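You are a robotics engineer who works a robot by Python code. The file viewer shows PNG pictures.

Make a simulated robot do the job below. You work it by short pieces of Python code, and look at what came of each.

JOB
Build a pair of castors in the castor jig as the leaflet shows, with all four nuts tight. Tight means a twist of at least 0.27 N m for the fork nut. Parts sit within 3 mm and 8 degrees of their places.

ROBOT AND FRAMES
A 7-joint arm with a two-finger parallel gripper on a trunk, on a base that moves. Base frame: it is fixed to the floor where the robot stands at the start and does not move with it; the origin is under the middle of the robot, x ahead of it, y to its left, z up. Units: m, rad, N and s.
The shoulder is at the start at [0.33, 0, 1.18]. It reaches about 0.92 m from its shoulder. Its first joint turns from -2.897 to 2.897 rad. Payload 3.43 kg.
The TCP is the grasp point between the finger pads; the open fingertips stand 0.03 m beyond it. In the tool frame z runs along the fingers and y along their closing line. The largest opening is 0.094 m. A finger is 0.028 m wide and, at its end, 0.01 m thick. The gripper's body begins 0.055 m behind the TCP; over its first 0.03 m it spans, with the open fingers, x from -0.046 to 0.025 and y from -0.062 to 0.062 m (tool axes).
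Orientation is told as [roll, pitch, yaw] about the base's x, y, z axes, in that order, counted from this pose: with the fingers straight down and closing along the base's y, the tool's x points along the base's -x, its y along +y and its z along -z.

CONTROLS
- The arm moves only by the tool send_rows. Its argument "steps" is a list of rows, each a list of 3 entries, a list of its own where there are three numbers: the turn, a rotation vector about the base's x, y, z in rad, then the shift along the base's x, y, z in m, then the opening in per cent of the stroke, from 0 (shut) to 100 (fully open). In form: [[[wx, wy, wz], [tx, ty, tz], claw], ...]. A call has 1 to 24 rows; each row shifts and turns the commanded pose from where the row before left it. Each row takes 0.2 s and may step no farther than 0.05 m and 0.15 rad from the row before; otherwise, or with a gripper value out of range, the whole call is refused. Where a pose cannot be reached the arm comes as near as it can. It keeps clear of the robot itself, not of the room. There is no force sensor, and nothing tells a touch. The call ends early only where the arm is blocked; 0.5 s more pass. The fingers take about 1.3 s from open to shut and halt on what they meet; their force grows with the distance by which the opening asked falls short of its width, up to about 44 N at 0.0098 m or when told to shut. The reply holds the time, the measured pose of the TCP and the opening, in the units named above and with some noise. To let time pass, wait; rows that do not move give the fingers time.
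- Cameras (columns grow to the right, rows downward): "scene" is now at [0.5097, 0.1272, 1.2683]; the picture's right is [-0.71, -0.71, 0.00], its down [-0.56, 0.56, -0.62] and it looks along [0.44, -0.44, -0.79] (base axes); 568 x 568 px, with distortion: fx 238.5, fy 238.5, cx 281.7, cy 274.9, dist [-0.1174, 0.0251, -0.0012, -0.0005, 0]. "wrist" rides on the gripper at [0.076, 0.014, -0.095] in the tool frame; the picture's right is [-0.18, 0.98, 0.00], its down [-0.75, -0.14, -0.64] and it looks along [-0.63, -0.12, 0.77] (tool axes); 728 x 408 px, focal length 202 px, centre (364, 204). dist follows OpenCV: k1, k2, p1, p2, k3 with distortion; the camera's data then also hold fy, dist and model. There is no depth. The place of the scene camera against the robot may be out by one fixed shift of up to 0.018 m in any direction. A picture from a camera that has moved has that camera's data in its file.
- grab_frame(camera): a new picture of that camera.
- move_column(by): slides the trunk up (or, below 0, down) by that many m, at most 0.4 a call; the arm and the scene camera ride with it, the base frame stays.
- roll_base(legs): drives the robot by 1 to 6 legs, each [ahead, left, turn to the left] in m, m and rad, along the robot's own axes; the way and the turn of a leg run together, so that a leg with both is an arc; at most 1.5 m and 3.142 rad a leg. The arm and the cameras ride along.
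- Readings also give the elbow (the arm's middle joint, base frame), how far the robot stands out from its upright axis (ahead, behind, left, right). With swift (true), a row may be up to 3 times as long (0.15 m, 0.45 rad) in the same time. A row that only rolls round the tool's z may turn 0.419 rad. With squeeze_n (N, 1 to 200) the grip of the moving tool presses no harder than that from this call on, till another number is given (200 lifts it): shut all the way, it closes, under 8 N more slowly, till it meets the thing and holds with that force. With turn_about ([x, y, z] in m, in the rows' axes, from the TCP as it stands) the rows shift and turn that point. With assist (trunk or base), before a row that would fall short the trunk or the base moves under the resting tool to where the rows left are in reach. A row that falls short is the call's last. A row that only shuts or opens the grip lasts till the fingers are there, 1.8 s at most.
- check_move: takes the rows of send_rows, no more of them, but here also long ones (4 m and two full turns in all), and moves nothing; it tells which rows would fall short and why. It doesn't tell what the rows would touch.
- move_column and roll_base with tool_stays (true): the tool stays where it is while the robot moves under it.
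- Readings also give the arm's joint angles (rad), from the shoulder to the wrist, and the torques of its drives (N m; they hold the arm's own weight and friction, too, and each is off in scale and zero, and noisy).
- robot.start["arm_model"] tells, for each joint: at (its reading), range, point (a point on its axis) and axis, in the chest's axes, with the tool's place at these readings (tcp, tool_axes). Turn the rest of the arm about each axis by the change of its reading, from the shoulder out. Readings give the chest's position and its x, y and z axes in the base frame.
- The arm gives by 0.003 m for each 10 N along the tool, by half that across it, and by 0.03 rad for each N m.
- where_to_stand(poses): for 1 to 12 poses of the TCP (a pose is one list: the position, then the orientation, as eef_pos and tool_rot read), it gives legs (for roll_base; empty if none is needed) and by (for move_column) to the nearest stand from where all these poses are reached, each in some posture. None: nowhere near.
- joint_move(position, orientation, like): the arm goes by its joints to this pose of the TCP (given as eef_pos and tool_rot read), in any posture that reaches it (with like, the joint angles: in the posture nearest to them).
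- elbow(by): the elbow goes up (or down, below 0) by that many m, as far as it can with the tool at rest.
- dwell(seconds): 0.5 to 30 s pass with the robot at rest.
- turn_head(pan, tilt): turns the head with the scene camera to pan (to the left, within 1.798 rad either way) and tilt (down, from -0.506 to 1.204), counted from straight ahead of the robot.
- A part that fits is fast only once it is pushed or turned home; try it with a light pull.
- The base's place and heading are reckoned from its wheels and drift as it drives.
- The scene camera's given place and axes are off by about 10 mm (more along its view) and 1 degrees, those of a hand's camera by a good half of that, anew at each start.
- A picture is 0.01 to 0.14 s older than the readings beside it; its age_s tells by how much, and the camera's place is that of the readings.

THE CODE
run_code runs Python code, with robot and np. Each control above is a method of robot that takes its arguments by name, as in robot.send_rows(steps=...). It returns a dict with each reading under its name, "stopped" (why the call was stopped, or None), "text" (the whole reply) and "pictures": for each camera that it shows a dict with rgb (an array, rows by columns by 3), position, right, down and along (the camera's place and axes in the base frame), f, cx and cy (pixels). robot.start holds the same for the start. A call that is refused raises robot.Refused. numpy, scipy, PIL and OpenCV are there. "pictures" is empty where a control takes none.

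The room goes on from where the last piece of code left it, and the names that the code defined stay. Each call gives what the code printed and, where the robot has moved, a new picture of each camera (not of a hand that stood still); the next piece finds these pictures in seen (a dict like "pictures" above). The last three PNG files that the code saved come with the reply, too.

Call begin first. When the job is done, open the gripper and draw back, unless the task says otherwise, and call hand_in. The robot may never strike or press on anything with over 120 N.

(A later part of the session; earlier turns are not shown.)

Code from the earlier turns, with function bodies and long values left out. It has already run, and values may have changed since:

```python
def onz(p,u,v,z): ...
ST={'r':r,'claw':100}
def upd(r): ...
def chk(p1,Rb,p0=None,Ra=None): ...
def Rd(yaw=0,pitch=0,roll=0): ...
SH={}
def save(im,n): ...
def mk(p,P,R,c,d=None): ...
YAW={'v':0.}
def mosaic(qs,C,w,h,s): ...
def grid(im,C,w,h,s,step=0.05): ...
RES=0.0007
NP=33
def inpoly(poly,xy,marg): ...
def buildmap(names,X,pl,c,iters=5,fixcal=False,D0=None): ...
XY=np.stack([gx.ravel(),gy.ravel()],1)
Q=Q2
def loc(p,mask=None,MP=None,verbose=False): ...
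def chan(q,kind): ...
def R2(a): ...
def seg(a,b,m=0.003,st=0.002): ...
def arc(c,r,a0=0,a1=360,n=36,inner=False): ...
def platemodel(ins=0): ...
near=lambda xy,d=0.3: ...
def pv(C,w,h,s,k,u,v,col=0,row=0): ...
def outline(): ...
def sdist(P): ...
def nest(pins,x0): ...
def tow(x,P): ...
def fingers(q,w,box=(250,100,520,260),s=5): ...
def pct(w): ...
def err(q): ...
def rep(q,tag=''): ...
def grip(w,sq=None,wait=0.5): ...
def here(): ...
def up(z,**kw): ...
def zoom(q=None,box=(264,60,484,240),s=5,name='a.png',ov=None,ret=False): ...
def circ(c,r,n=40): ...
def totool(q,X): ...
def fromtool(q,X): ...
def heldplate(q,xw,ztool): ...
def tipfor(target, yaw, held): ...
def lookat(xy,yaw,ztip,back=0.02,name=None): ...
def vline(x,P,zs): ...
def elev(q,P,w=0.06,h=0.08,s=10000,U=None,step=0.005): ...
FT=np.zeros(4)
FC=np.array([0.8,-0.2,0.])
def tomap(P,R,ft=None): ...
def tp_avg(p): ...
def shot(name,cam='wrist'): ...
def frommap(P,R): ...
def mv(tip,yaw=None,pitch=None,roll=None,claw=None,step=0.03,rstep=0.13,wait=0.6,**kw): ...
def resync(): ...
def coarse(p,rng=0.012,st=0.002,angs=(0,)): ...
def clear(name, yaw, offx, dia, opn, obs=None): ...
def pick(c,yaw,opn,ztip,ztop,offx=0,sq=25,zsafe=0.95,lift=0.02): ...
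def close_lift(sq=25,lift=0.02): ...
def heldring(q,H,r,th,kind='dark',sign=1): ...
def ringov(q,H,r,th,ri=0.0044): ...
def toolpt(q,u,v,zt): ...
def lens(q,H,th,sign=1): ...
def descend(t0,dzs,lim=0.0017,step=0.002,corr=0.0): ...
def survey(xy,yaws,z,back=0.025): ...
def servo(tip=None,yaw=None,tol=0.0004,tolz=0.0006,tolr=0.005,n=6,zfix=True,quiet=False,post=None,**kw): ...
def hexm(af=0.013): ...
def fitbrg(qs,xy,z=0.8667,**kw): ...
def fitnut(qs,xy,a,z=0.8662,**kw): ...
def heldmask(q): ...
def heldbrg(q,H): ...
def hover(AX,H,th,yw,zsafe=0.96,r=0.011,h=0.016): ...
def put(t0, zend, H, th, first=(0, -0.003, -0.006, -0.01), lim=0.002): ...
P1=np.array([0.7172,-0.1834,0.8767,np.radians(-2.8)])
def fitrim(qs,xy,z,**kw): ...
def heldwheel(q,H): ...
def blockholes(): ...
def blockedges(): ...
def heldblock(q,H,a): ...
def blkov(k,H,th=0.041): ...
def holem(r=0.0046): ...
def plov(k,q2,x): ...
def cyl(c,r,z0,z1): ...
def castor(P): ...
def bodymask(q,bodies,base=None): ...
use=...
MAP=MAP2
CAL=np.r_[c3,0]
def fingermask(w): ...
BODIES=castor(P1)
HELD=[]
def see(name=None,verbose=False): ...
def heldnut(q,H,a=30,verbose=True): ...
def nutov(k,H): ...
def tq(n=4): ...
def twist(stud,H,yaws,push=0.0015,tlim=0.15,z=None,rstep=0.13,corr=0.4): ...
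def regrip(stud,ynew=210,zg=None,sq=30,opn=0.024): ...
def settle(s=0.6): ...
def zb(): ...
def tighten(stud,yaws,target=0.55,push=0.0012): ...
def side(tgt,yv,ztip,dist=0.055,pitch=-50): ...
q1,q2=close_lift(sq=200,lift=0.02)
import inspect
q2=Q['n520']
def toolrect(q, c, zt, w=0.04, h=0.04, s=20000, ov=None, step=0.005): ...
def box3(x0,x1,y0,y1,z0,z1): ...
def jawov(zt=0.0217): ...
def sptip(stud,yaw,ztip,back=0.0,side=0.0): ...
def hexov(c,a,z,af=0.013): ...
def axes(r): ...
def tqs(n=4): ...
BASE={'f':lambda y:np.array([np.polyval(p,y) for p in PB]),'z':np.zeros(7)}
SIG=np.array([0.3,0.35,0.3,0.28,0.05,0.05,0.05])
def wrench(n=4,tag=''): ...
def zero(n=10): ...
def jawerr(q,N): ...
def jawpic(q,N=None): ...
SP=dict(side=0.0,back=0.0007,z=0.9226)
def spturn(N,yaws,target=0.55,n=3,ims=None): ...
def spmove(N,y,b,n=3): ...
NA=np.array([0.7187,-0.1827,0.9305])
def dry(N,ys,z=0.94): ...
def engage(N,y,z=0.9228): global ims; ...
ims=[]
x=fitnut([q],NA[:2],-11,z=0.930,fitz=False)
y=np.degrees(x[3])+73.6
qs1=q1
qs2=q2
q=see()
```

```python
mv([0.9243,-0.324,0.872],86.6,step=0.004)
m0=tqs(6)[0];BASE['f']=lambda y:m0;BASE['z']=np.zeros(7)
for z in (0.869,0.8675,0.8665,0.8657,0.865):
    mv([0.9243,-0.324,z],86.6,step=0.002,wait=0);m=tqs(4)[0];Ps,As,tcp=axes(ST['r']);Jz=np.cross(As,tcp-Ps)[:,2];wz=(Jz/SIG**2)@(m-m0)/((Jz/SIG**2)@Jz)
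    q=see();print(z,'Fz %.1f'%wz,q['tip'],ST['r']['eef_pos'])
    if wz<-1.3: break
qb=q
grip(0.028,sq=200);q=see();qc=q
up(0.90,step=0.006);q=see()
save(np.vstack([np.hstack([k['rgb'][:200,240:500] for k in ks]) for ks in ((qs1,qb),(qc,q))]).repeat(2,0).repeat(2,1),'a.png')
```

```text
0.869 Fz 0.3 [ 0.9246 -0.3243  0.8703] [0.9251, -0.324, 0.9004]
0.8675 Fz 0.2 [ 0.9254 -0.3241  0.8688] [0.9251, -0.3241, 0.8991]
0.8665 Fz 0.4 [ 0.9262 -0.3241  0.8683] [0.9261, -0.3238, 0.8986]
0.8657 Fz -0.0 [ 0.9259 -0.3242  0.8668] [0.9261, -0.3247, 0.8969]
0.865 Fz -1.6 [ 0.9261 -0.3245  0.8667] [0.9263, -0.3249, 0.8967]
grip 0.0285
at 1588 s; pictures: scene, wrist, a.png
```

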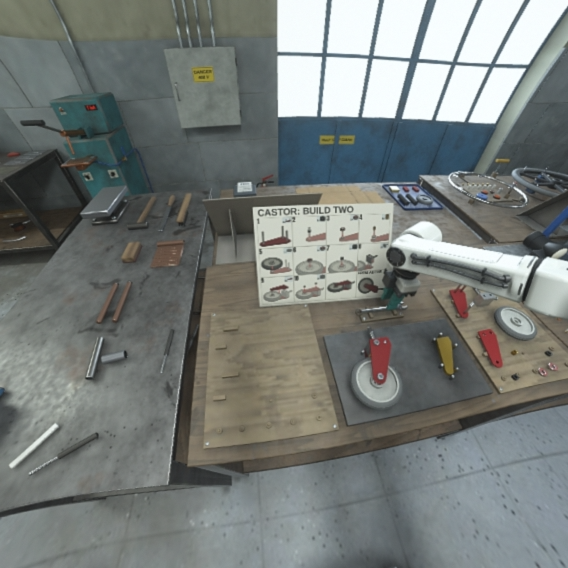

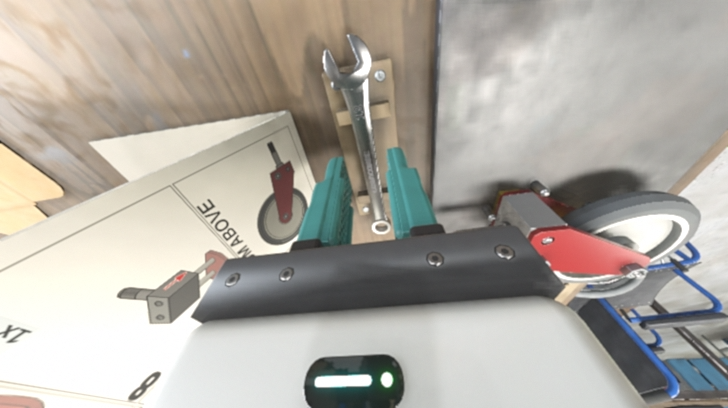

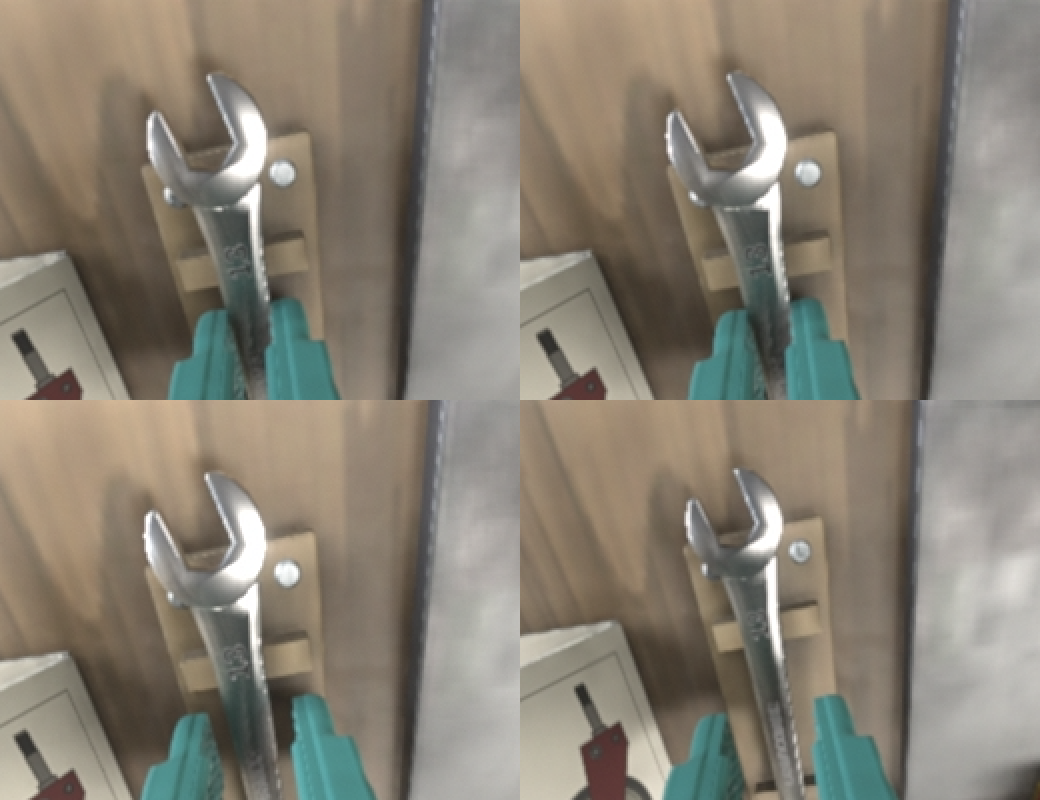

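```python
HELD[:]=[]
up(1.0,step=0.03)
mv([0.78,-0.25,1.05],30)
ims=[]
for pan,tilt in ((-0.7,0.8),(-1.4,1.1)):
    upd(robot.turn_head(pan=pan,tilt=tilt));settle(0.6);ims.append(shot('s%d'%len(ims),'scene')['rgb'])
save(np.hstack(ims).repeat(1,0),'a.png')
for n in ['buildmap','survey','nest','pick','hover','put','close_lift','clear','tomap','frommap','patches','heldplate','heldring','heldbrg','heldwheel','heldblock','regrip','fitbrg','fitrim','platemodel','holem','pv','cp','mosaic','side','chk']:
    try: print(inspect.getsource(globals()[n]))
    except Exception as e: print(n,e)
print(len(use),MAP.keys(),MAP['X'].shape,FT,CAL)
```

```text
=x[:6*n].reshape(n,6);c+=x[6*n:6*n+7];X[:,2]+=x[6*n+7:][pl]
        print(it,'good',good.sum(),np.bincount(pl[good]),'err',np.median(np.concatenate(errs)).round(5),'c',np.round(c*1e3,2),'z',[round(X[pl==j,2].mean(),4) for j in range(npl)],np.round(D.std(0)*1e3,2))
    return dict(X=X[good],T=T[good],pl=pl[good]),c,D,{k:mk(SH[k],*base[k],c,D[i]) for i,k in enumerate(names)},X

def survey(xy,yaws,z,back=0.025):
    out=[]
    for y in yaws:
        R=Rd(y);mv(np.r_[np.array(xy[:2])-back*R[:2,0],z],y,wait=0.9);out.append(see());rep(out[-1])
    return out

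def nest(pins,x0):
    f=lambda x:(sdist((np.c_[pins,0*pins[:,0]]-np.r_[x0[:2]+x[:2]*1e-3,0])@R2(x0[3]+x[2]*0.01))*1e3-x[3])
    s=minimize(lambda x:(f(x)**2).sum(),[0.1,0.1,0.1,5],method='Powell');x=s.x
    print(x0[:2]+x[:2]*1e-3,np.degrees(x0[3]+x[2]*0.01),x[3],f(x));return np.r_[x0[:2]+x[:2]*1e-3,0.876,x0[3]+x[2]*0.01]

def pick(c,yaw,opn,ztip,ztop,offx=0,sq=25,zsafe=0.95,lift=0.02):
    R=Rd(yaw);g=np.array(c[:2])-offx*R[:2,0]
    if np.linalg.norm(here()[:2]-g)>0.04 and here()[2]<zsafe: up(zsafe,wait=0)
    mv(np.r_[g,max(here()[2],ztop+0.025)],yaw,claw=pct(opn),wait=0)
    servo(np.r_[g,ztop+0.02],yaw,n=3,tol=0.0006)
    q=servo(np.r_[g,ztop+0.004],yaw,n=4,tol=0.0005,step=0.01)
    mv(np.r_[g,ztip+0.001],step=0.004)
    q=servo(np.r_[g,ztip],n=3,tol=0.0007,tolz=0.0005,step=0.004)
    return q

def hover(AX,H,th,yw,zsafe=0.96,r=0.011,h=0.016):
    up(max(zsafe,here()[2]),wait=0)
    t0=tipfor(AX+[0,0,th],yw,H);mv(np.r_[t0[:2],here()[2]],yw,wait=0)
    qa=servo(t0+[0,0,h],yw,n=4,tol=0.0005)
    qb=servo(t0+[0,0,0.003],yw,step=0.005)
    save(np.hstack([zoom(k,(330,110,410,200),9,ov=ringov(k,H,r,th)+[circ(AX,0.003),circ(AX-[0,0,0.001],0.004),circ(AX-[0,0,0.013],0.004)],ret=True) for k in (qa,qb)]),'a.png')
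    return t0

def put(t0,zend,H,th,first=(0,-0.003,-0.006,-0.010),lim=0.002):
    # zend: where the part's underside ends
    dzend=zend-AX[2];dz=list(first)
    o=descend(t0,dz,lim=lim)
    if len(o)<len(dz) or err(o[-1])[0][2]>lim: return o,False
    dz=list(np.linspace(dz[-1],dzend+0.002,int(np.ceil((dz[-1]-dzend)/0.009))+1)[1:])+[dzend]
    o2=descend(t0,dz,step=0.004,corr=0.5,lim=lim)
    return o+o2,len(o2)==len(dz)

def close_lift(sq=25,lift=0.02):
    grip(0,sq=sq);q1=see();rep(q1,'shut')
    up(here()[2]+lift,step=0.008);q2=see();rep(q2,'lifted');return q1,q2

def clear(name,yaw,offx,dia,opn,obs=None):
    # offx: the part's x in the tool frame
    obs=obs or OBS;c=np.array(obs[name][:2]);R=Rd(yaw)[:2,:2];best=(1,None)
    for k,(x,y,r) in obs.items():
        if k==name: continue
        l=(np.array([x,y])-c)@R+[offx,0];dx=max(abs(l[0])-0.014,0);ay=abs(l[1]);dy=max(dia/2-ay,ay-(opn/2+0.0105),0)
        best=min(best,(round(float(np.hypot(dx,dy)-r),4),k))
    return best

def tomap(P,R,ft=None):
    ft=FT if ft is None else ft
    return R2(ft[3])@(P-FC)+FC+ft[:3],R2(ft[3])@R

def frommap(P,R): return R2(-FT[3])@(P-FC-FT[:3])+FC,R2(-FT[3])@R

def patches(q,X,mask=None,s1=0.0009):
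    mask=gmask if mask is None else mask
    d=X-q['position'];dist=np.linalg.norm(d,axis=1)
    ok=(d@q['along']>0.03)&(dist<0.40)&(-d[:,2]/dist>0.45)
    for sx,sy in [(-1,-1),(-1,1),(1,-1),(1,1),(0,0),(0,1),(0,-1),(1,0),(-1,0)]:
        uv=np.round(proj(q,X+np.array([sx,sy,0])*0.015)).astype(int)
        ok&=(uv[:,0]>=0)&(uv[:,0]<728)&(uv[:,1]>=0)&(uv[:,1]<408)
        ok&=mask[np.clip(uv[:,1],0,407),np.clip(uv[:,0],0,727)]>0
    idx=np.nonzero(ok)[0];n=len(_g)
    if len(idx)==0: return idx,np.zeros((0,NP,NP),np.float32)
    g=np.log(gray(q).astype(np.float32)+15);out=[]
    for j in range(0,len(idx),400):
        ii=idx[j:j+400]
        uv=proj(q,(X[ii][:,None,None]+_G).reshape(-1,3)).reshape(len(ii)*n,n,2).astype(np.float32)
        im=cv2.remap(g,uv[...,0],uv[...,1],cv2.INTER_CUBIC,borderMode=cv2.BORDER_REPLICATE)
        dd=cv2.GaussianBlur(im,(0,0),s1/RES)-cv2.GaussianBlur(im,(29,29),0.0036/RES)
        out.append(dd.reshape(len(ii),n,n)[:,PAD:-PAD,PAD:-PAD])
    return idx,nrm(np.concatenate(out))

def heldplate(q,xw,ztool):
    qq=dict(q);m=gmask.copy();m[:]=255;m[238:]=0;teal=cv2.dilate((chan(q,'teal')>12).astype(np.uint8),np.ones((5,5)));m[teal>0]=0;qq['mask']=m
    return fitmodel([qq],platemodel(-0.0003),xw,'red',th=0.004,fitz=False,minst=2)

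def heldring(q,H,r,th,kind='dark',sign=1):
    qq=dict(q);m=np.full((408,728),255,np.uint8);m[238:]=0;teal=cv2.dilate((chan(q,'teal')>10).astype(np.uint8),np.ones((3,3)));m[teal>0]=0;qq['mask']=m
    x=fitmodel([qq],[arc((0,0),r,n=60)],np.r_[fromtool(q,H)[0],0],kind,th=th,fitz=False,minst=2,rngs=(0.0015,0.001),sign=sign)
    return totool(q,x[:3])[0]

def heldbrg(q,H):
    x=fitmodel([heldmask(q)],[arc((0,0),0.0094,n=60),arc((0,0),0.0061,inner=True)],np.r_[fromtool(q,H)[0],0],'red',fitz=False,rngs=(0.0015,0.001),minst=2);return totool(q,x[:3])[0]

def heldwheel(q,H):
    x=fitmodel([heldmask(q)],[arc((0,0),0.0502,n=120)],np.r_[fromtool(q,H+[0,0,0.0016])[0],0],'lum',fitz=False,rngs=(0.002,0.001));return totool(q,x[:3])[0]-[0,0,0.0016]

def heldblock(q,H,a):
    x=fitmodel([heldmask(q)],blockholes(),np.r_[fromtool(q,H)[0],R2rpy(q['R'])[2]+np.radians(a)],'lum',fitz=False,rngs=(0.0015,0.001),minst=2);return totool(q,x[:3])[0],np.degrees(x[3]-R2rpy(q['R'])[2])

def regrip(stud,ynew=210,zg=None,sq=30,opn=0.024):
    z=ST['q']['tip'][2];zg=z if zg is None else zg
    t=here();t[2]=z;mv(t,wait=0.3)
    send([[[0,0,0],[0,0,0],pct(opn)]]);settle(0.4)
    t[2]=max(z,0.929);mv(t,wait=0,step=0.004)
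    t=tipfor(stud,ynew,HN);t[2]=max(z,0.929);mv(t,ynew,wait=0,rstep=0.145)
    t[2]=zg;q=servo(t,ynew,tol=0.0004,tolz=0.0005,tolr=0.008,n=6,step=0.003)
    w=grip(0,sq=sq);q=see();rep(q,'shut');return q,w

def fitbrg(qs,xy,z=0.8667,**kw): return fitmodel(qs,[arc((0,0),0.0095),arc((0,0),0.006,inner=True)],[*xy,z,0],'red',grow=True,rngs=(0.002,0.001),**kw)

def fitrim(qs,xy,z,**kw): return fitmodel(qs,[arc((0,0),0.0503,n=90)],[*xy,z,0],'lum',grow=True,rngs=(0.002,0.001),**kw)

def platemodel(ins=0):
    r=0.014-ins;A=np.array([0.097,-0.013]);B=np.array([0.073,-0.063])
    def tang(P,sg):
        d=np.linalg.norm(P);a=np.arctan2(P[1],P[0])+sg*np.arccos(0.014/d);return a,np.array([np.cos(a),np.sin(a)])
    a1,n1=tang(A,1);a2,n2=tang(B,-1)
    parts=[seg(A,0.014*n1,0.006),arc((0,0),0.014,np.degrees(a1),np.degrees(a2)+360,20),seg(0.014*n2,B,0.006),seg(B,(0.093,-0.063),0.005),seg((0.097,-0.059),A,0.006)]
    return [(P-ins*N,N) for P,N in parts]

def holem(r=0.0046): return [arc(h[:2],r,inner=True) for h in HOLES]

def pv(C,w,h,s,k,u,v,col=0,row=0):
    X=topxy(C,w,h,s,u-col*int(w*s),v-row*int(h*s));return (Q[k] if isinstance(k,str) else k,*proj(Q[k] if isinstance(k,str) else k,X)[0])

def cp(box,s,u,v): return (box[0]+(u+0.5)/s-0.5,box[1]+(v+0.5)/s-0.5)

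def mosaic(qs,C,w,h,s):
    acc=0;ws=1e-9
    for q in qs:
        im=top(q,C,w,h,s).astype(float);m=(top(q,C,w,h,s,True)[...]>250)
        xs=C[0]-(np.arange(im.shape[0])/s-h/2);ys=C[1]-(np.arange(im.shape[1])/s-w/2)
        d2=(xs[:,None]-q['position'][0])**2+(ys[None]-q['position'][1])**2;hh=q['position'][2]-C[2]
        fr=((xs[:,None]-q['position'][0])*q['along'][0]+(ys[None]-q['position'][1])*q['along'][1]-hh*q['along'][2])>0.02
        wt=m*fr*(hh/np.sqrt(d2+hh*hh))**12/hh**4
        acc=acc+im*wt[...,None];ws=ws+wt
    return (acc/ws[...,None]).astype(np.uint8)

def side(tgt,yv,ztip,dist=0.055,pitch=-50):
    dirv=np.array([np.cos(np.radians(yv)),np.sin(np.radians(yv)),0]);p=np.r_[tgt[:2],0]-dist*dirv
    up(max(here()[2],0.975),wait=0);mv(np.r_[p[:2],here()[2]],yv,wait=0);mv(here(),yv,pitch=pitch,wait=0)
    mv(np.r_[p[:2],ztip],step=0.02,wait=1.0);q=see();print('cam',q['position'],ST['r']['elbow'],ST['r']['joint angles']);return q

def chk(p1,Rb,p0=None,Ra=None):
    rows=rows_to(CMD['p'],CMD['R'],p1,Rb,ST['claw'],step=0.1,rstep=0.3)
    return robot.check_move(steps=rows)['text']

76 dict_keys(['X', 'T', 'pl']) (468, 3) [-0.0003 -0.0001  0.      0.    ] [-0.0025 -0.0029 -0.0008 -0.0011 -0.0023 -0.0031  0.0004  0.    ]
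at 1597 s; pictures: scene, wrist, a.png
```

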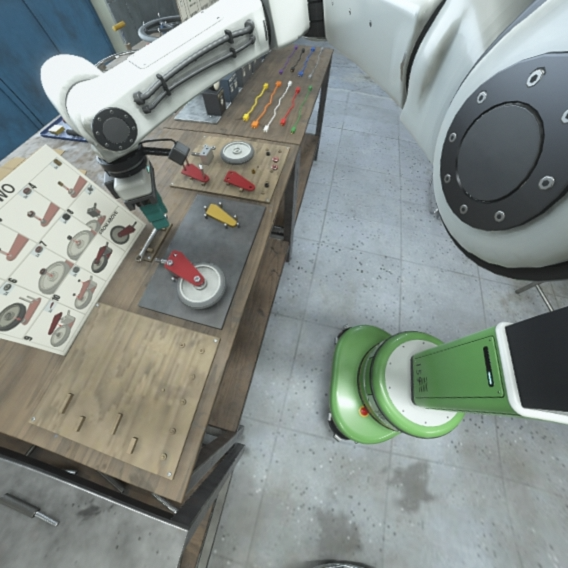

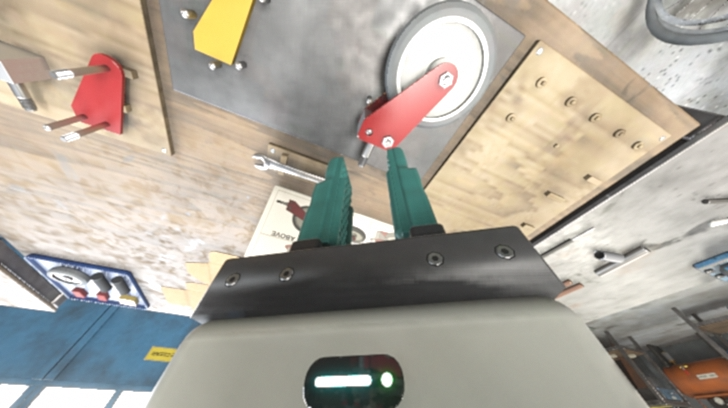

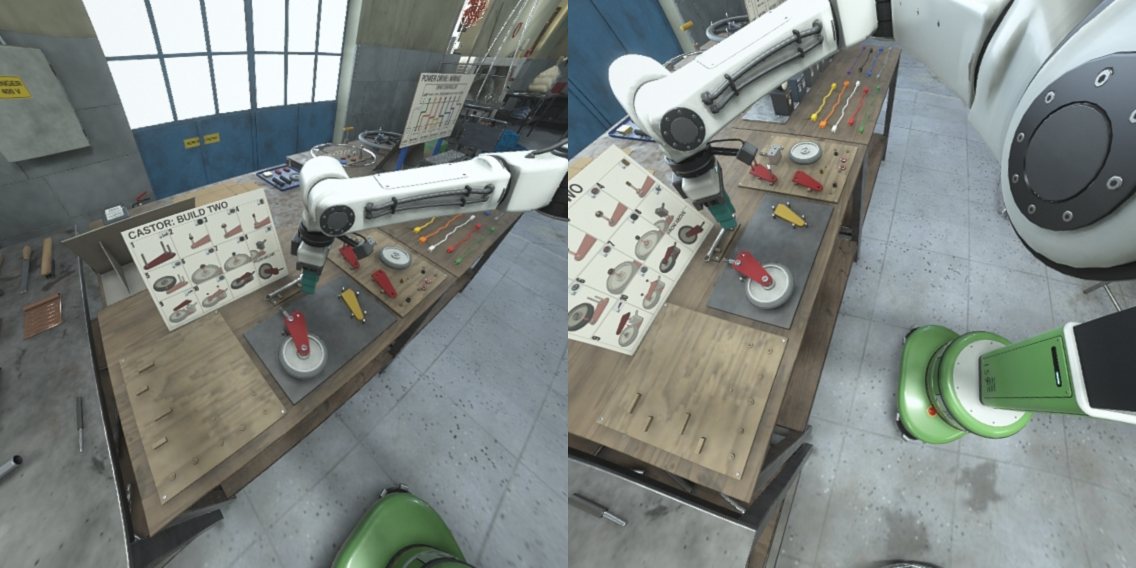

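```python
ps=SH['s1'];print([np.round(onz(ps,u,v,0.0),2) for u,v in ((517,291),(548,306),(435,212))])
print(use, {k:ST['r'][k] for k in ('stands out','elbow')})
```

```text
[array([-1.11, -0.87,  0.  ]), array([-1.33, -0.78,  0.  ]), array([-0.55, -1.5 ,  0.  ])]
['c0', 'c2', 'c3', 'c4', 'c5', 'c6', 'c7', 'c8', 'c9', 'c10', 'c11', 'c12', 'c13', 'p0', 'p1', 'p2', 'p3', 'j0', 'j1', 'j2', 'j3', 's0', 's1', 's2', 'n30', 'n31', 'n32', 'n34', 'n35', 'n36', 'n37', 'n38', 'n73', 'n74', 'n75', 'n76', 'n77', 'n78', 'n79', 'n80', 'n137', 'n138', 'n139', 'n140', 'n141', 'n142', 'n185', 'n186', 'n187', 'n246', 'n247', 'n248', 'n249', 'n250', 'n251', 'n283', 'n284', 'n285', 'n286', 'n287', 'n288', 'n317', 'n318', 'n319', 'n320', 'n321', 'n322', 'n323', 'n324', 'n325', 'n326', 'n327', 'n328', 'n329', 'n330', 'n331'] {'stands out': [0.807, 0.45, 0.345, 0.415], 'elbow': [0.5036, -0.4405, 1.3533]}
at 1597 s; pictures: none, as the robot has not moved
```

```python
use=[k for k in use if k not in('s0','s1')]
r=upd(robot.roll_base(legs=[[0.0,-0.42,0.0]]));print(r['stopped'],r['robot x, y, heading'],r['eef_pos'],r['tool_rot'],r['chest position'])
upd(robot.turn_head(pan=-0.2,tilt=0.9))
resync();print(here(),YAW)
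mv([0.76,-0.36,1.0],30);mv([0.76,-0.36,0.97],30,wait=1.0)
p=shot('bm0');print(coarse(p,rng=0.016,st=0.002))
```

```text
None [0.0249, -0.5134, -0.001] [0.7814, -0.6594, 1.0807] [0.003, -0.004, 0.527] [0.3534, -0.5115, 1.3644]
[ 0.7809 -0.659   1.0505] {'v': np.float64(30.0)}
[(np.float32(0.10794728), np.float64(0.0), np.float64(-0.008), 0), (np.float32(0.10745076), np.float64(0.0020000000000000018), np.float64(-0.008), 0), (np.float32(0.095999196), np.float64(0.0), np.float64(-0.01), 0)]
at 1608 s; pictures: scene, wrist
```

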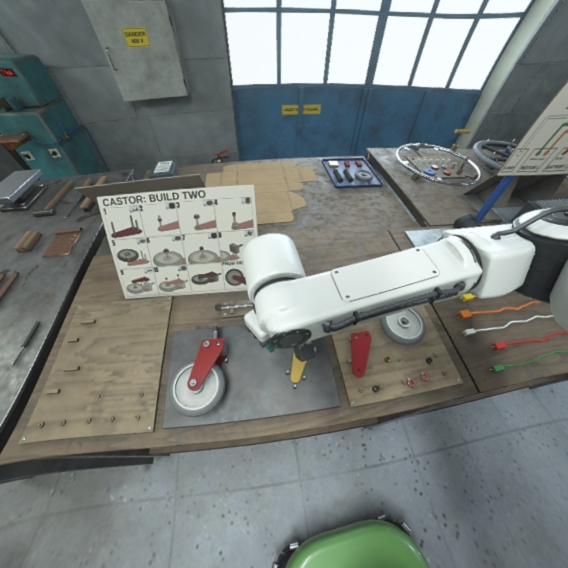

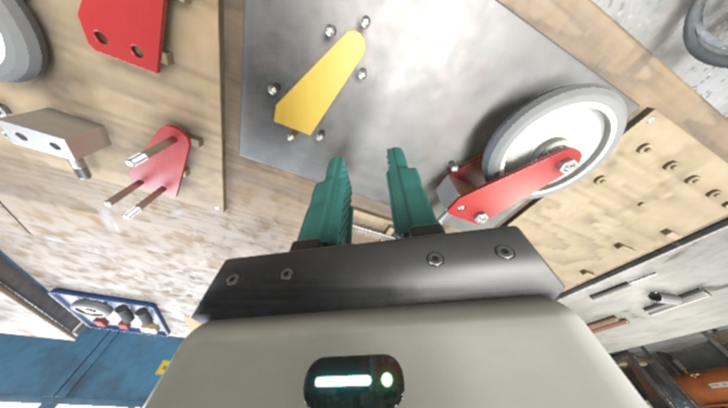

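```python
print(FC)
FT[:2]+=[0.001,-0.008];resync()
def fitft(names,iters=3):
    for it in range(iters):
        A=[];b=[];w=[]
        for k in names:
            p=SH[k];p['ft']=FT.copy();q=loc(p,mask=p.get('mask'));Q[k]=q;q['name']=k;d=q['d'];P=q['tcp']-FC
            if it==iters-1: print(k,q['n'],np.round(d*1e3,1),np.round(q['sd']*1e3,2))
            if q['n']<15: continue
            A+=[[1,0,0,-P[1]],[0,1,0,P[0]],[0,0,1,0],[0,0,0,1]];b+=[d[0],d[1],d[2],d[5]];w+=[1/.0005]*3+[1/.0007]
        w=np.array(w);x=np.linalg.lstsq(np.array(A)*w[:,None],np.array(b)*w,rcond=None)[0];FT[:]+=x*np.array([1.1,1.1,1.1,1.5]);print('FT',FT,x)
    for k in names: SH[k]['ft']=FT.copy()
nm=[]
for xy,y in (((0.78,-0.33),0),((0.78,-0.30),-40),((0.80,-0.15),-40),((0.78,-0.08),-10),((0.78,-0.12),-80)):
    mv([*xy,0.975],y,wait=1.0);q=see();rep(q);nm.append(q['name'])
fitft(nm,6)
```

```text
[ 0.8 -0.2  0. ]
 n626 n 73 tip [ 0.7817 -0.3319  0.9742] err [ 1.68 -1.93 -0.85] rot [-0.1  2.2 -2.4] sd [0.18 0.19 0.18] w 0.0285
 n627 n 68 tip [ 0.7814 -0.3019  0.9731] err [ 1.43 -1.89 -1.94] rot [1.1 0.9 0.3] sd [0.18 0.18 0.19] w 0.0285
 n628 n 87 tip [ 0.8005 -0.1517  0.9716] err [ 0.48 -1.67 -3.38] rot [ 0.6  1.7 -0.4] sd [0.12 0.14 0.17] w 0.0285
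 n629 n 171 tip [ 0.7822 -0.081   0.9726] err [ 2.2  -1.01 -2.43] rot [ 4.4  4.3 -7.8] sd [0.09 0.12 0.1 ] w 0.0285
 n630 n 106 tip [ 0.7802 -0.1217  0.974 ] err [ 0.23 -1.73 -0.97] rot [ 4.4  2.4 -5.7] sd [0.11 0.13 0.14] w 0.0285
FT [ 0.0022 -0.0093 -0.0001 -0.0031] [ 0.0013 -0.0011 -0.0001 -0.0021]
FT [ 0.0018 -0.0091 -0.0001 -0.0035] [-0.0003  0.0002  0.     -0.0002]
FT [ 0.0018 -0.009  -0.0001 -0.0036] [-0.      0.      0.     -0.0001]
FT [ 0.0018 -0.009  -0.0001 -0.0037] [-0.  0.  0. -0.]
FT [ 0.0018 -0.009  -0.0001 -0.0037] [-0.  0.  0. -0.]
n626 74 [-0.4  0.2 -0.  -0.2  0.1  0.7] [0.18 0.19 0.19]
n627 71 [ 0.6 -0.7  0.2 -0.  -0.1 -0.9] [0.17 0.17 0.16]
n628 88 [-0.4 -0.4  0.2  0.2 -0.2 -0.5] [0.11 0.13 0.15]
n629 170 [-0.3  0.3 -0.1  0.2 -0.   0.1] [0.09 0.12 0.1 ]
n630 107 [ 0.6  0.6 -0.4 -0.5 -0.2  0.7] [0.11 0.13 0.13]
FT [ 0.0018 -0.009  -0.0001 -0.0037] [-0.  0.  0. -0.]
at 1623 s; pictures: scene, wrist
```

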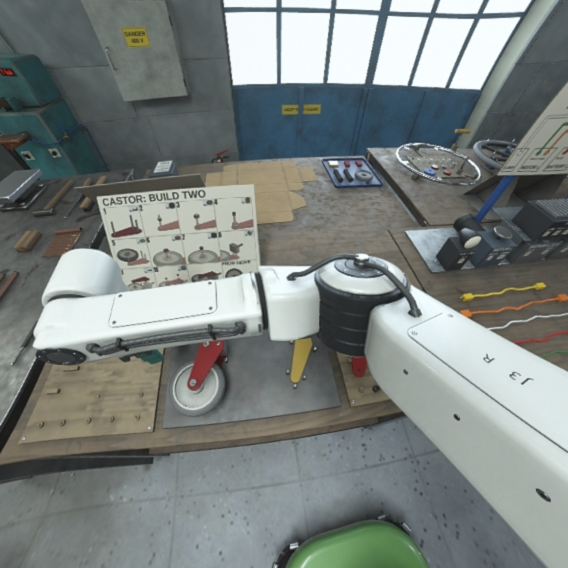

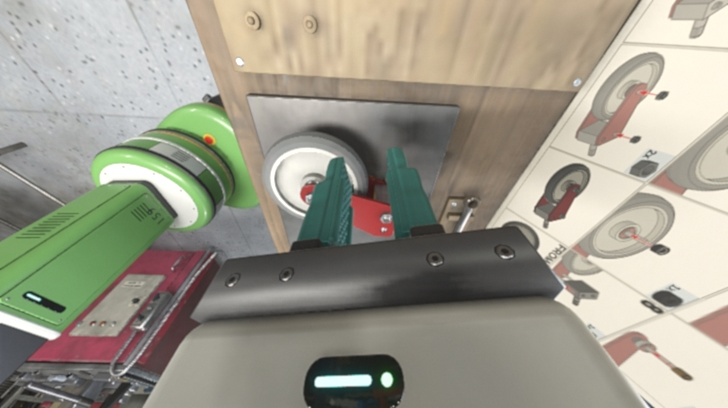

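```python
resync();nm2=[]
views=[((0.76,-0.42),-60),((0.76,-0.43),0),((0.76,-0.42),60),((0.76,-0.43),120),((0.74,-0.45),180),((0.74,-0.58),180),((0.74,-0.58),120),((0.74,-0.56),60),((0.72,-0.58),0),((0.72,-0.60),-60),((0.72,-0.70),-60),((0.72,-0.70),0),((0.72,-0.68),60),((0.72,-0.70),120),((0.70,-0.70),180),((0.86,-0.70),180),((0.87,-0.68),120),((0.87,-0.66),60),((0.88,-0.68),0),((0.87,-0.68),-60),((0.88,-0.58),-60),((0.89,-0.57),0),((0.88,-0.56),60),((0.87,-0.58),130),((0.86,-0.58),190)]
for xy,y in views:
    mv([*xy,0.975],y,wait=0.9);q=see();nm2.append(q['name']);print(q['name'],q['n'],np.round(err(q)[0]*1e3,1),ST['r']['elbow'])
C=[0.78,-0.58,0.86];save(grid(mosaic([Q[k] for k in nm2],C,0.56,0.46,2200),C,0.56,0.46,2200,0.02),'a.png')
```

```text
n631 9 [ 2.7  0.2 -2.9] [0.6165, -0.7227, 1.2105]
n632 10 [ 1.1  1.2 -1.1] [0.6303, -0.7317, 1.2615]
n633 9 [ 0.7  1.7 -2.3] [0.6543, -0.7238, 1.3118]
n634 14 [ 0.2  0.3 -1.6] [0.6629, -0.7206, 1.3536]
n635 0 [-0.6 -0.  -1.8] [0.6624, -0.7199, 1.393]
n636 24 [ 1.7  0.5 -1. ] [0.5909, -0.7945, 1.4256]
n637 7 [ 0.7  0.6 -1.1] [0.5669, -0.8155, 1.3756]
n638 11 [ 1.1  1.1 -1.2] [0.552, -0.8182, 1.3208]
n639 25 [ 1.   1.6 -1.1] [0.4988, -0.8333, 1.2696]
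n640 7 [ 0.9  0.7 -1.4] [0.464, -0.816, 1.2065]
n641 0 [ 0.7  1.1 -1. ] [0.4149, -0.844, 1.2271]
n642 7 [ 0.6  1.1 -1.9] [0.431, -0.8635, 1.2834]
n643 0 [-0.1 -0.4 -1.2] [0.4614, -0.8613, 1.33]
n644 0 [ 0.8  0.5 -1.2] [0.4778, -0.8629, 1.3755]
n645 1 [ 0.1  1.8 -0.8] [0.4859, -0.8569, 1.4161]
n646 11 [ 1.2  1.2 -1.6] [0.5907, -0.8041, 1.388]
n647 0 [ 1.   0.8 -1.9] [0.5945, -0.788, 1.3796]
n648 2 [ 1.2  1.4 -0.4] [0.6032, -0.7858, 1.3845]
n649 7 [ 1.6  1.2 -1.3] [0.6033, -0.7868, 1.3799]
n650 0 [ 0.8  0.7 -1.5] [0.6006, -0.7874, 1.3926]
n651 0 [1.2 1.2 0.6] [0.6421, -0.7464, 1.3874]
n652 7 [ 1.2  1.5 -1.2] [0.6497, -0.7338, 1.3823]
n653 22 [ 0.7  2.4 -1.7] [0.6476, -0.7376, 1.3812]
n654 0 [ 0.6  0.5 -1.2] [0.6377, -0.7491, 1.3842]
n655 19 [ 1.2  0.8 -1.1] [0.6335, -0.7581, 1.3871]
at 1699 s; pictures: scene, wrist, a.png
```

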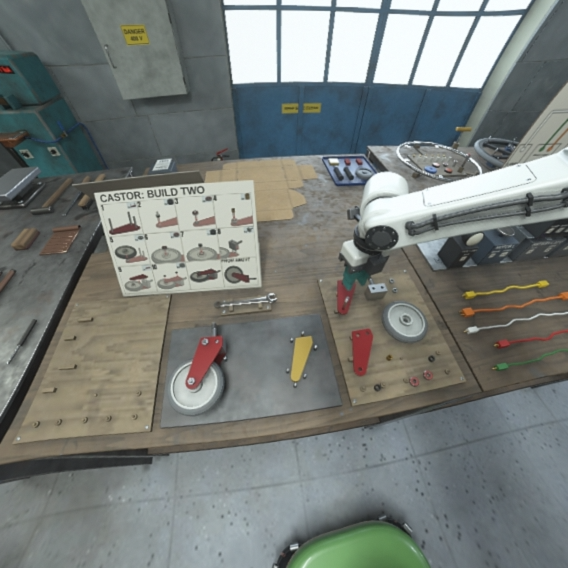

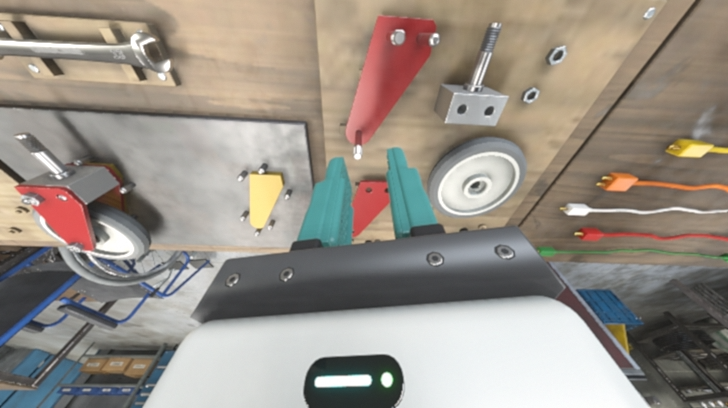

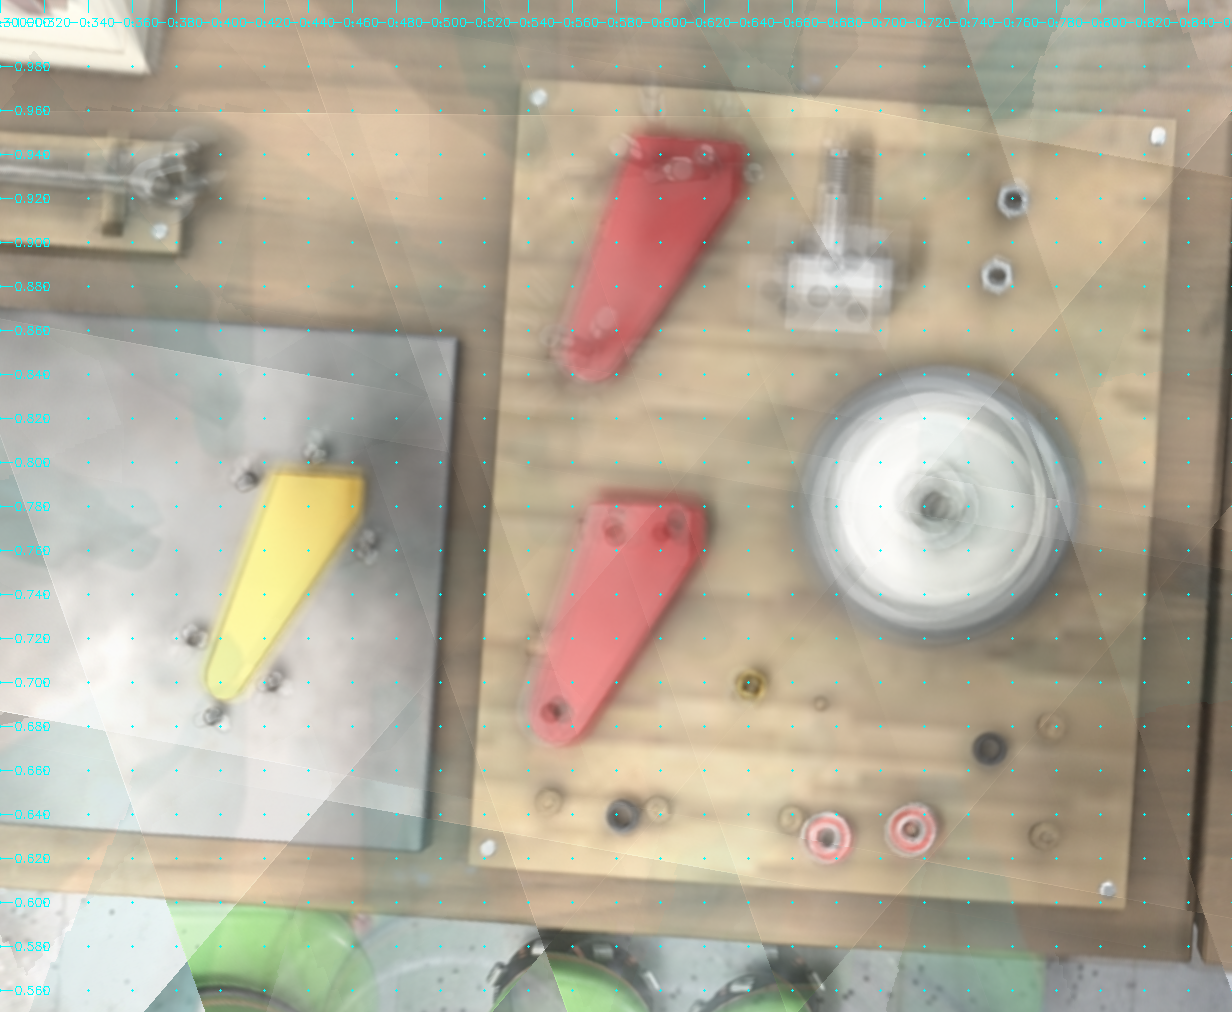

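```python
mv([0.75,-0.6,0.98],0)
for xy in ((0.640,-0.583),(0.629,-0.676),(0.67,-0.75),(0.70,-0.40),(0.92,-0.76)):
    for y in (-80,-40,0,45,90,140):
        Rt=Rd(y);t=chk(np.r_[xy,0.891],Rt)
        print(xy,y,'ok' if 'every row is in reach' in t else t[:250])
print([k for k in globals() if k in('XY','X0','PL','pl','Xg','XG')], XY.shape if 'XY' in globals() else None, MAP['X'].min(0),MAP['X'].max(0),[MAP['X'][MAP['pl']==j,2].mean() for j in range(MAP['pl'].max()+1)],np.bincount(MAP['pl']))
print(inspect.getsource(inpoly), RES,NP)
```

```text
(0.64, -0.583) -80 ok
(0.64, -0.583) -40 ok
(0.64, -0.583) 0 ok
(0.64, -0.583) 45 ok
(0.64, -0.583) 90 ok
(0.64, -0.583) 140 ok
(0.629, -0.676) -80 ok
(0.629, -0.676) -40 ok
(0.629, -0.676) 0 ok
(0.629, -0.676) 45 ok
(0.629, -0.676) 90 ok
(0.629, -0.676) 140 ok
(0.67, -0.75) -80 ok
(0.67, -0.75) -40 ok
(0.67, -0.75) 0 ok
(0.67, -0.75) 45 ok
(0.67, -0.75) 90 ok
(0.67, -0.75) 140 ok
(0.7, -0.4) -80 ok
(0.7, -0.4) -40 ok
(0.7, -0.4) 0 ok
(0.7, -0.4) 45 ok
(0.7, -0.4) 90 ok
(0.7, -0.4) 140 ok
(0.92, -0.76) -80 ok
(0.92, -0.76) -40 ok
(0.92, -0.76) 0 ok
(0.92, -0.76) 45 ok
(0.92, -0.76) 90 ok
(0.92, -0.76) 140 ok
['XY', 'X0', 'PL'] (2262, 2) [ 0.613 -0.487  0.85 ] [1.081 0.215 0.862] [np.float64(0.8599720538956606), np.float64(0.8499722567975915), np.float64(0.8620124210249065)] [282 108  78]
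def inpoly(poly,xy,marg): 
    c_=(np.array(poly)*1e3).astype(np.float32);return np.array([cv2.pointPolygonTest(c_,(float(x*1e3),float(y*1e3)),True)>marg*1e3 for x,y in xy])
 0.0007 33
at 1705 s; pictures: scene, wrist
```

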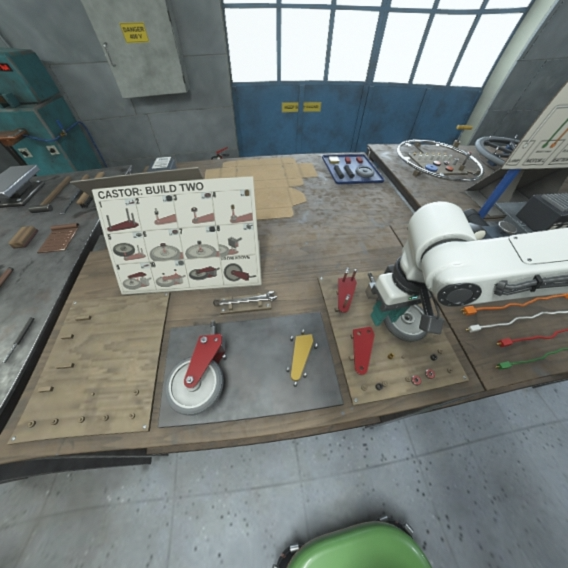

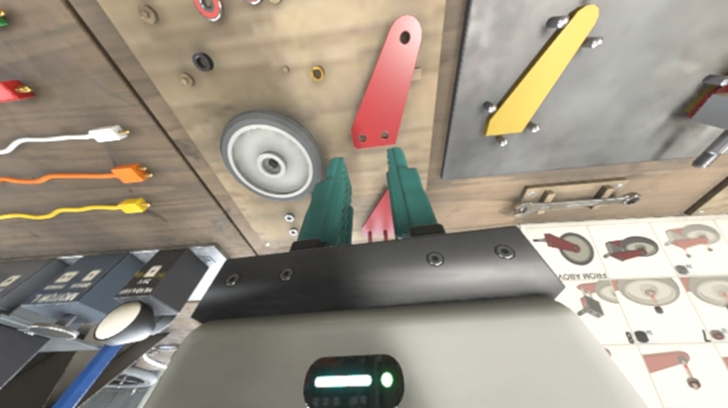

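```python
MAP_L=MAP
TRAY2=[(0.974,-0.537),(0.956,-0.834),(0.598,-0.811),(0.618,-0.513)];JIG=[(0.857,-0.508),(0.624,-0.493),(0.648,-0.10),(0.880,-0.115)]
OBS={'sleeve':(0.699,-0.641,0.0062),'sp1':(0.640,-0.583,0.0072),'sp2':(0.670,-0.750,0.0072),'b1':(0.629,-0.676,0.011),'b2':(0.633,-0.714,0.011),'n1':(0.885,-0.753,0.0075),'n2':(0.920,-0.760,0.0075),
 'g1':(0.646,-0.549,0.0063),'g2':(0.642,-0.598,0.0063),'g3':(0.638,-0.659,0.0063),'g4':(0.631,-0.775,0.0063),'g5':(0.680,-0.778,0.0063),'g6':(0.690,-0.673,0.004)}
def platebody(P,z0,z1,m=0.004): return np.vstack([tow(np.r_[P[:2],z,P[3]],[(-0.014-m,0.008+m,0),(-0.014-m,-0.008-m,0),(0,0.014+m,0),(0,-0.018-m,0),(0.097+m,-0.013+m,0),(0.097+m,-0.063-m,0),(0.07,-0.063-m,0)]) for z in (z0,z1)])
PS2=np.array([0.853,-0.568,0.874,np.radians(-3)]);PT2=np.array([0.687,-0.552,0.874,np.radians(-3)]);P2=np.array([0.703,-0.402,0.876,np.radians(-3)])
STUDS=[(0,0,0),(0.0847,-0.0254,0),(0.0847,-0.0515,0)]
B2={'stud':[platebody(PS2,0.86,0.875,0.008)]+[cyl(s,0.006,0.87,0.934) for s in tow(PS2,STUDS)],'top':[platebody(PT2,0.86,0.875,0.008)],'wheel':[cyl((0.779,-0.726),0.061,0.86,0.886)],
 'block':[box3(0.865,0.90,-0.71,-0.652,0.86,0.902),box3(0.89,0.947,-0.691,-0.671,0.87,0.89)],'nest':[platebody(P2,0.862,0.881,0.009)],'span':[box3(0.895,0.95,-0.40,-0.21,0.85,0.877)],'c1':castor(P1)}
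def setbodies(): BODIES[:]=[b for v in B2.values() for b in v]
setbodies()
gx,gy=np.meshgrid(np.arange(0.59,1.10,0.013),np.arange(-0.90,-0.05,0.013));XY2=np.c_[gx.ravel(),gy.ravel()]
t2=inpoly(TRAY2,XY2,0.012);jg=inpoly(JIG,XY2,0.012)
tb=~inpoly(TRAY2,XY2,-0.016)&~inpoly(JIG,XY2,-0.016)&inpoly([(0.615,-0.1),(0.575,-0.835),(1.1,-0.868),(1.1,-0.38),(0.972,-0.37),(0.985,-0.1)],XY2,0.012)&(XY2[:,1]<-0.11)
far=np.ones(len(XY2),bool)
for x,y,r in OBS.values(): far&=np.hypot(XY2[:,0]-x,XY2[:,1]-y)>r+0.012
X0=np.vstack([np.c_[XY2[m&far],np.full((m&far).sum(),z)] for m,z in ((t2,0.860),(tb,0.850),(jg,0.862))]);PL=np.concatenate([np.full((m&far).sum(),j) for j,m in enumerate((t2,tb,jg))])
use2=nm[:2]+nm2
for k in use2:
    p=SH[k];p['mask']=bodymask(mk(p,*tp_avg(p),CAL),BODIES,fingermask(p['w']))
print(np.bincount(PL))
M2,c2,D2,Qn,Xf=buildmap(use2,X0,PL,CAL,iters=6,fixcal=True)
```

```text
[464 518 457]
0 good 452 [120 233  99] err 0.00044 c [-2.49 -2.93 -0.78 -1.08 -2.28 -3.14  0.43] z [np.float64(0.8601), np.float64(0.8501), np.float64(0.8618)] [0.38 0.23 0.25 0.26 0.52 0.51]
1 good 476 [121 251 104] err 0.00019 c [-2.49 -2.93 -0.78 -1.08 -2.28 -3.14  0.43] z [np.float64(0.8601), np.float64(0.85), np.float64(0.8618)] [0.44 0.31 0.29 0.28 0.58 0.58]
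2 good 475 [120 252 103] err 0.00016 c [-2.49 -2.93 -0.78 -1.08 -2.28 -3.14  0.43] z [np.float64(0.86), np.float64(0.8499), np.float64(0.8618)] [0.45 0.33 0.3  0.28 0.57 0.6 ]
3 good 475 [119 252 104] err 0.00016 c [-2.49 -2.93 -0.78 -1.08 -2.28 -3.14  0.43] z [np.float64(0.86), np.float64(0.8499), np.float64(0.8618)] [0.45 0.35 0.31 0.28 0.56 0.62]
4 good 474 [119 252 103] err 0.00016 c [-2.49 -2.93 -0.78 -1.08 -2.28 -3.14  0.43] z [np.float64(0.86), np.float64(0.8499), np.float64(0.8618)] [0.45 0.35 0.31 0.29 0.55 0.63]
5 good 474 [119 252 103] err 0.00016 c [-2.49 -2.93 -0.78 -1.08 -2.28 -3.14  0.43] z [np.float64(0.86), np.float64(0.8499), np.float64(0.8618)] [0.45 0.35 0.31 0.29 0.55 0.63]
at 1705 s; pictures: none, as the robot has not moved
```

```python
MAP=M2
for k in use2: Qn[k]['name']=k;Qn[k]['tip']=Qn[k]['tcp']+0.03*Qn[k]['R'][:,2];Q[k].update(Qn[k])
V={}
def surv(key,xy,yaws,z,back=0.025):
    if here()[2]<0.95: up(0.955,wait=0)
    mv(np.r_[np.array(xy)-back*Rd(yaws[0])[:2,0],max(here()[2],0.955)],yaws[0],wait=0)
    V[key]=[q['name'] for q in survey(xy,yaws,z,back)]
surv('nest',(0.745,-0.425),[-70,-10,50,110,170,215],0.925)
surv('top',(0.73,-0.575),[180,110,40,-30,-85],0.92)
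surv('sA',(0.66,-0.62),[-80,-20,50,120],0.905)
surv('sB',(0.645,-0.715),[130,60,0,-70],0.905)
surv('wheel',(0.779,-0.726),[-70,10,90,170],0.925)
surv('stud',(0.895,-0.588),[190,120,50,-20,-85],0.955)
```

```text
n656 n 72 tip [ 0.7548 -0.4478  0.9238] err [ 1.29  0.68 -1.23] rot [-3.1 -3.6  1.4] sd [0.12 0.17 0.13] w 0.0285
 n657 n 91 tip [ 0.7723 -0.4289  0.9239] err [ 2.64  0.41 -1.11] rot [ 0.9 -6.5  1.5] sd [0.11 0.15 0.1 ] w 0.0285
 n658 n 63 tip [ 0.7621 -0.4046  0.9236] err [ 1.07  1.21 -1.37] rot [3.8 0.8 3.2] sd [0.17 0.18 0.17] w 0.0285
 n659 n 56 tip [ 0.7381 -0.401   0.9239] err [ 1.61  0.48 -1.14] rot [ 2.2  3.1 -0.3] sd [0.12 0.16 0.17] w 0.0285
 n660 n 48 tip [ 0.7225 -0.4202  0.9245] err [ 2.09  0.43 -0.52] rot [-2.7  6.3  3.6] sd [0.13 0.2  0.13] w 0.0285
 n661 n 19 tip [ 0.7264 -0.4393  0.9233] err [ 1.92 -0.   -1.73] rot [-6.9  0.6  5.9] sd [0.16 0.26 0.22] w 0.0285
 n662 n 73 tip [ 0.7069 -0.5726  0.9198] err [ 1.94  2.36 -0.23] rot [-1.7  3.3  6.7] sd [0.1  0.13 0.09] w 0.0285
 n663 n 123 tip [ 0.7224 -0.551   0.918 ] err [ 1.    0.51 -1.99] rot [-1.7  9.1  4. ] sd [0.08 0.17 0.12] w 0.0285
 n664 n 47 tip [ 0.7509 -0.5557  0.9185] err [ 1.72  3.2  -1.51] rot [6.3 3.5 5.3] sd [0.11 0.15 0.09] w 0.0285
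 n665 n 111 tip [ 0.7543 -0.5862  0.9182] err [ 2.68  1.27 -1.84] rot [ 3.2 -5.8  2.7] sd [0.07 0.14 0.08] w 0.0285
 n666 n 20 tip [ 0.7343 -0.5995  0.9186] err [ 2.12  0.44 -1.43] rot [ 0.7 -5.   5. ] sd [0.13 0.19 0.17] w 0.0285
 n667 n 21 tip [ 0.6675 -0.6437  0.9025] err [ 3.17  0.97 -2.54] rot [-0.1 -3.8  3.4] sd [0.12 0.26 0.19] w 0.0285
 n668 n 43 tip [ 0.6865 -0.6265  0.904 ] err [ 2.98  2.06 -1.  ] rot [ 0.  -1.6  1.7] sd [0.1  0.16 0.13] w 0.0285
 n669 n 35 tip [ 0.6772 -0.5998  0.9035] err [ 1.18  1.01 -1.49] rot [ 2.5 -0.1  5.4] sd [0.12 0.17 0.22] w 0.0285
 n670 n 52 tip [ 0.6478 -0.5977  0.9043] err [ 0.25  0.69 -0.72] rot [-0.3  1.5  0.2] sd [0.15 0.25 0.22] w 0.0285
 n671 n 34 tip [ 0.6303 -0.6956  0.9037] err [ 1.39  0.21 -1.29] rot [1.  1.1 2.9] sd [0.12 0.22 0.21] w 0.0285
 n672 n 19 tip [ 0.6592 -0.6925  0.9036] err [ 1.71  0.87 -1.39] rot [7.7 1.6 9.6] sd [0.17 0.23 0.26] w 0.0285
 n673 n 36 tip [ 0.6719 -0.7132  0.9032] err [ 1.95  1.84 -1.8 ] rot [7.6 0.6 6.9] sd [0.1  0.17 0.18] w 0.0285
 n674 n 20 tip [ 0.656  -0.7379  0.9039] err [ 2.42  0.64 -1.05] rot [ 2.6 -5.6  4.5] sd [0.12 0.19 0.24] w 0.0285
 n675 n 71 tip [ 0.7896 -0.7495  0.9237] err [ 2.01 -0.05 -1.34] rot [ 3.2 -4.5  3.3] sd [0.13 0.11 0.08] w 0.0285
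 n676 n 27 tip [ 0.8059 -0.7218  0.9232] err [ 2.32 -0.14 -1.79] rot [ 1.5 -1.6  3. ] sd [0.17 0.26 0.26] w 0.0285
 n677 n 124 tip [ 0.7814 -0.6997  0.9236] err [ 2.42  1.28 -1.42] rot [4.  4.4 0.1] sd [0.1  0.11 0.07] w 0.0285
 n678 n 28 tip [ 0.7575 -0.7215  0.9235] err [ 3.16  0.11 -1.49] rot [-4.6  5.7  5.2] sd [0.13 0.26 0.22] w 0.0285
 n679 n 138 tip [ 0.8731 -0.5914  0.9547] err [ 2.72  0.96 -0.33] rot [-8.1  2.4 -0.4] sd [0.09 0.13 0.07] w 0.0285
 n680 n 158 tip [ 0.8855 -0.5658  0.9536] err [ 3.04  0.51 -1.37] rot [1.1 9.3 3.7] sd [0.09 0.13 0.06] w 0.0285
 n681 n 139 tip [ 0.9152 -0.5677  0.9539] err [ 4.18  1.19 -1.07] rot [9.  2.  4.2] sd [0.09 0.13 0.08] w 0.0285
 n682 n 147 tip [ 0.9237 -0.5954  0.954 ] err [ 5.24  1.14 -1.03] rot [ 3.5 -2.5  3.6] sd [0.08 0.13 0.08] w 0.0285
 n683 n 126 tip [ 0.9019 -0.6124  0.9549] err [ 4.71  0.55 -0.08] rot [-2.7 -4.3  1.1] sd [0.11 0.11 0.06] w 0.0285
at 1800 s; pictures: scene, wrist
```

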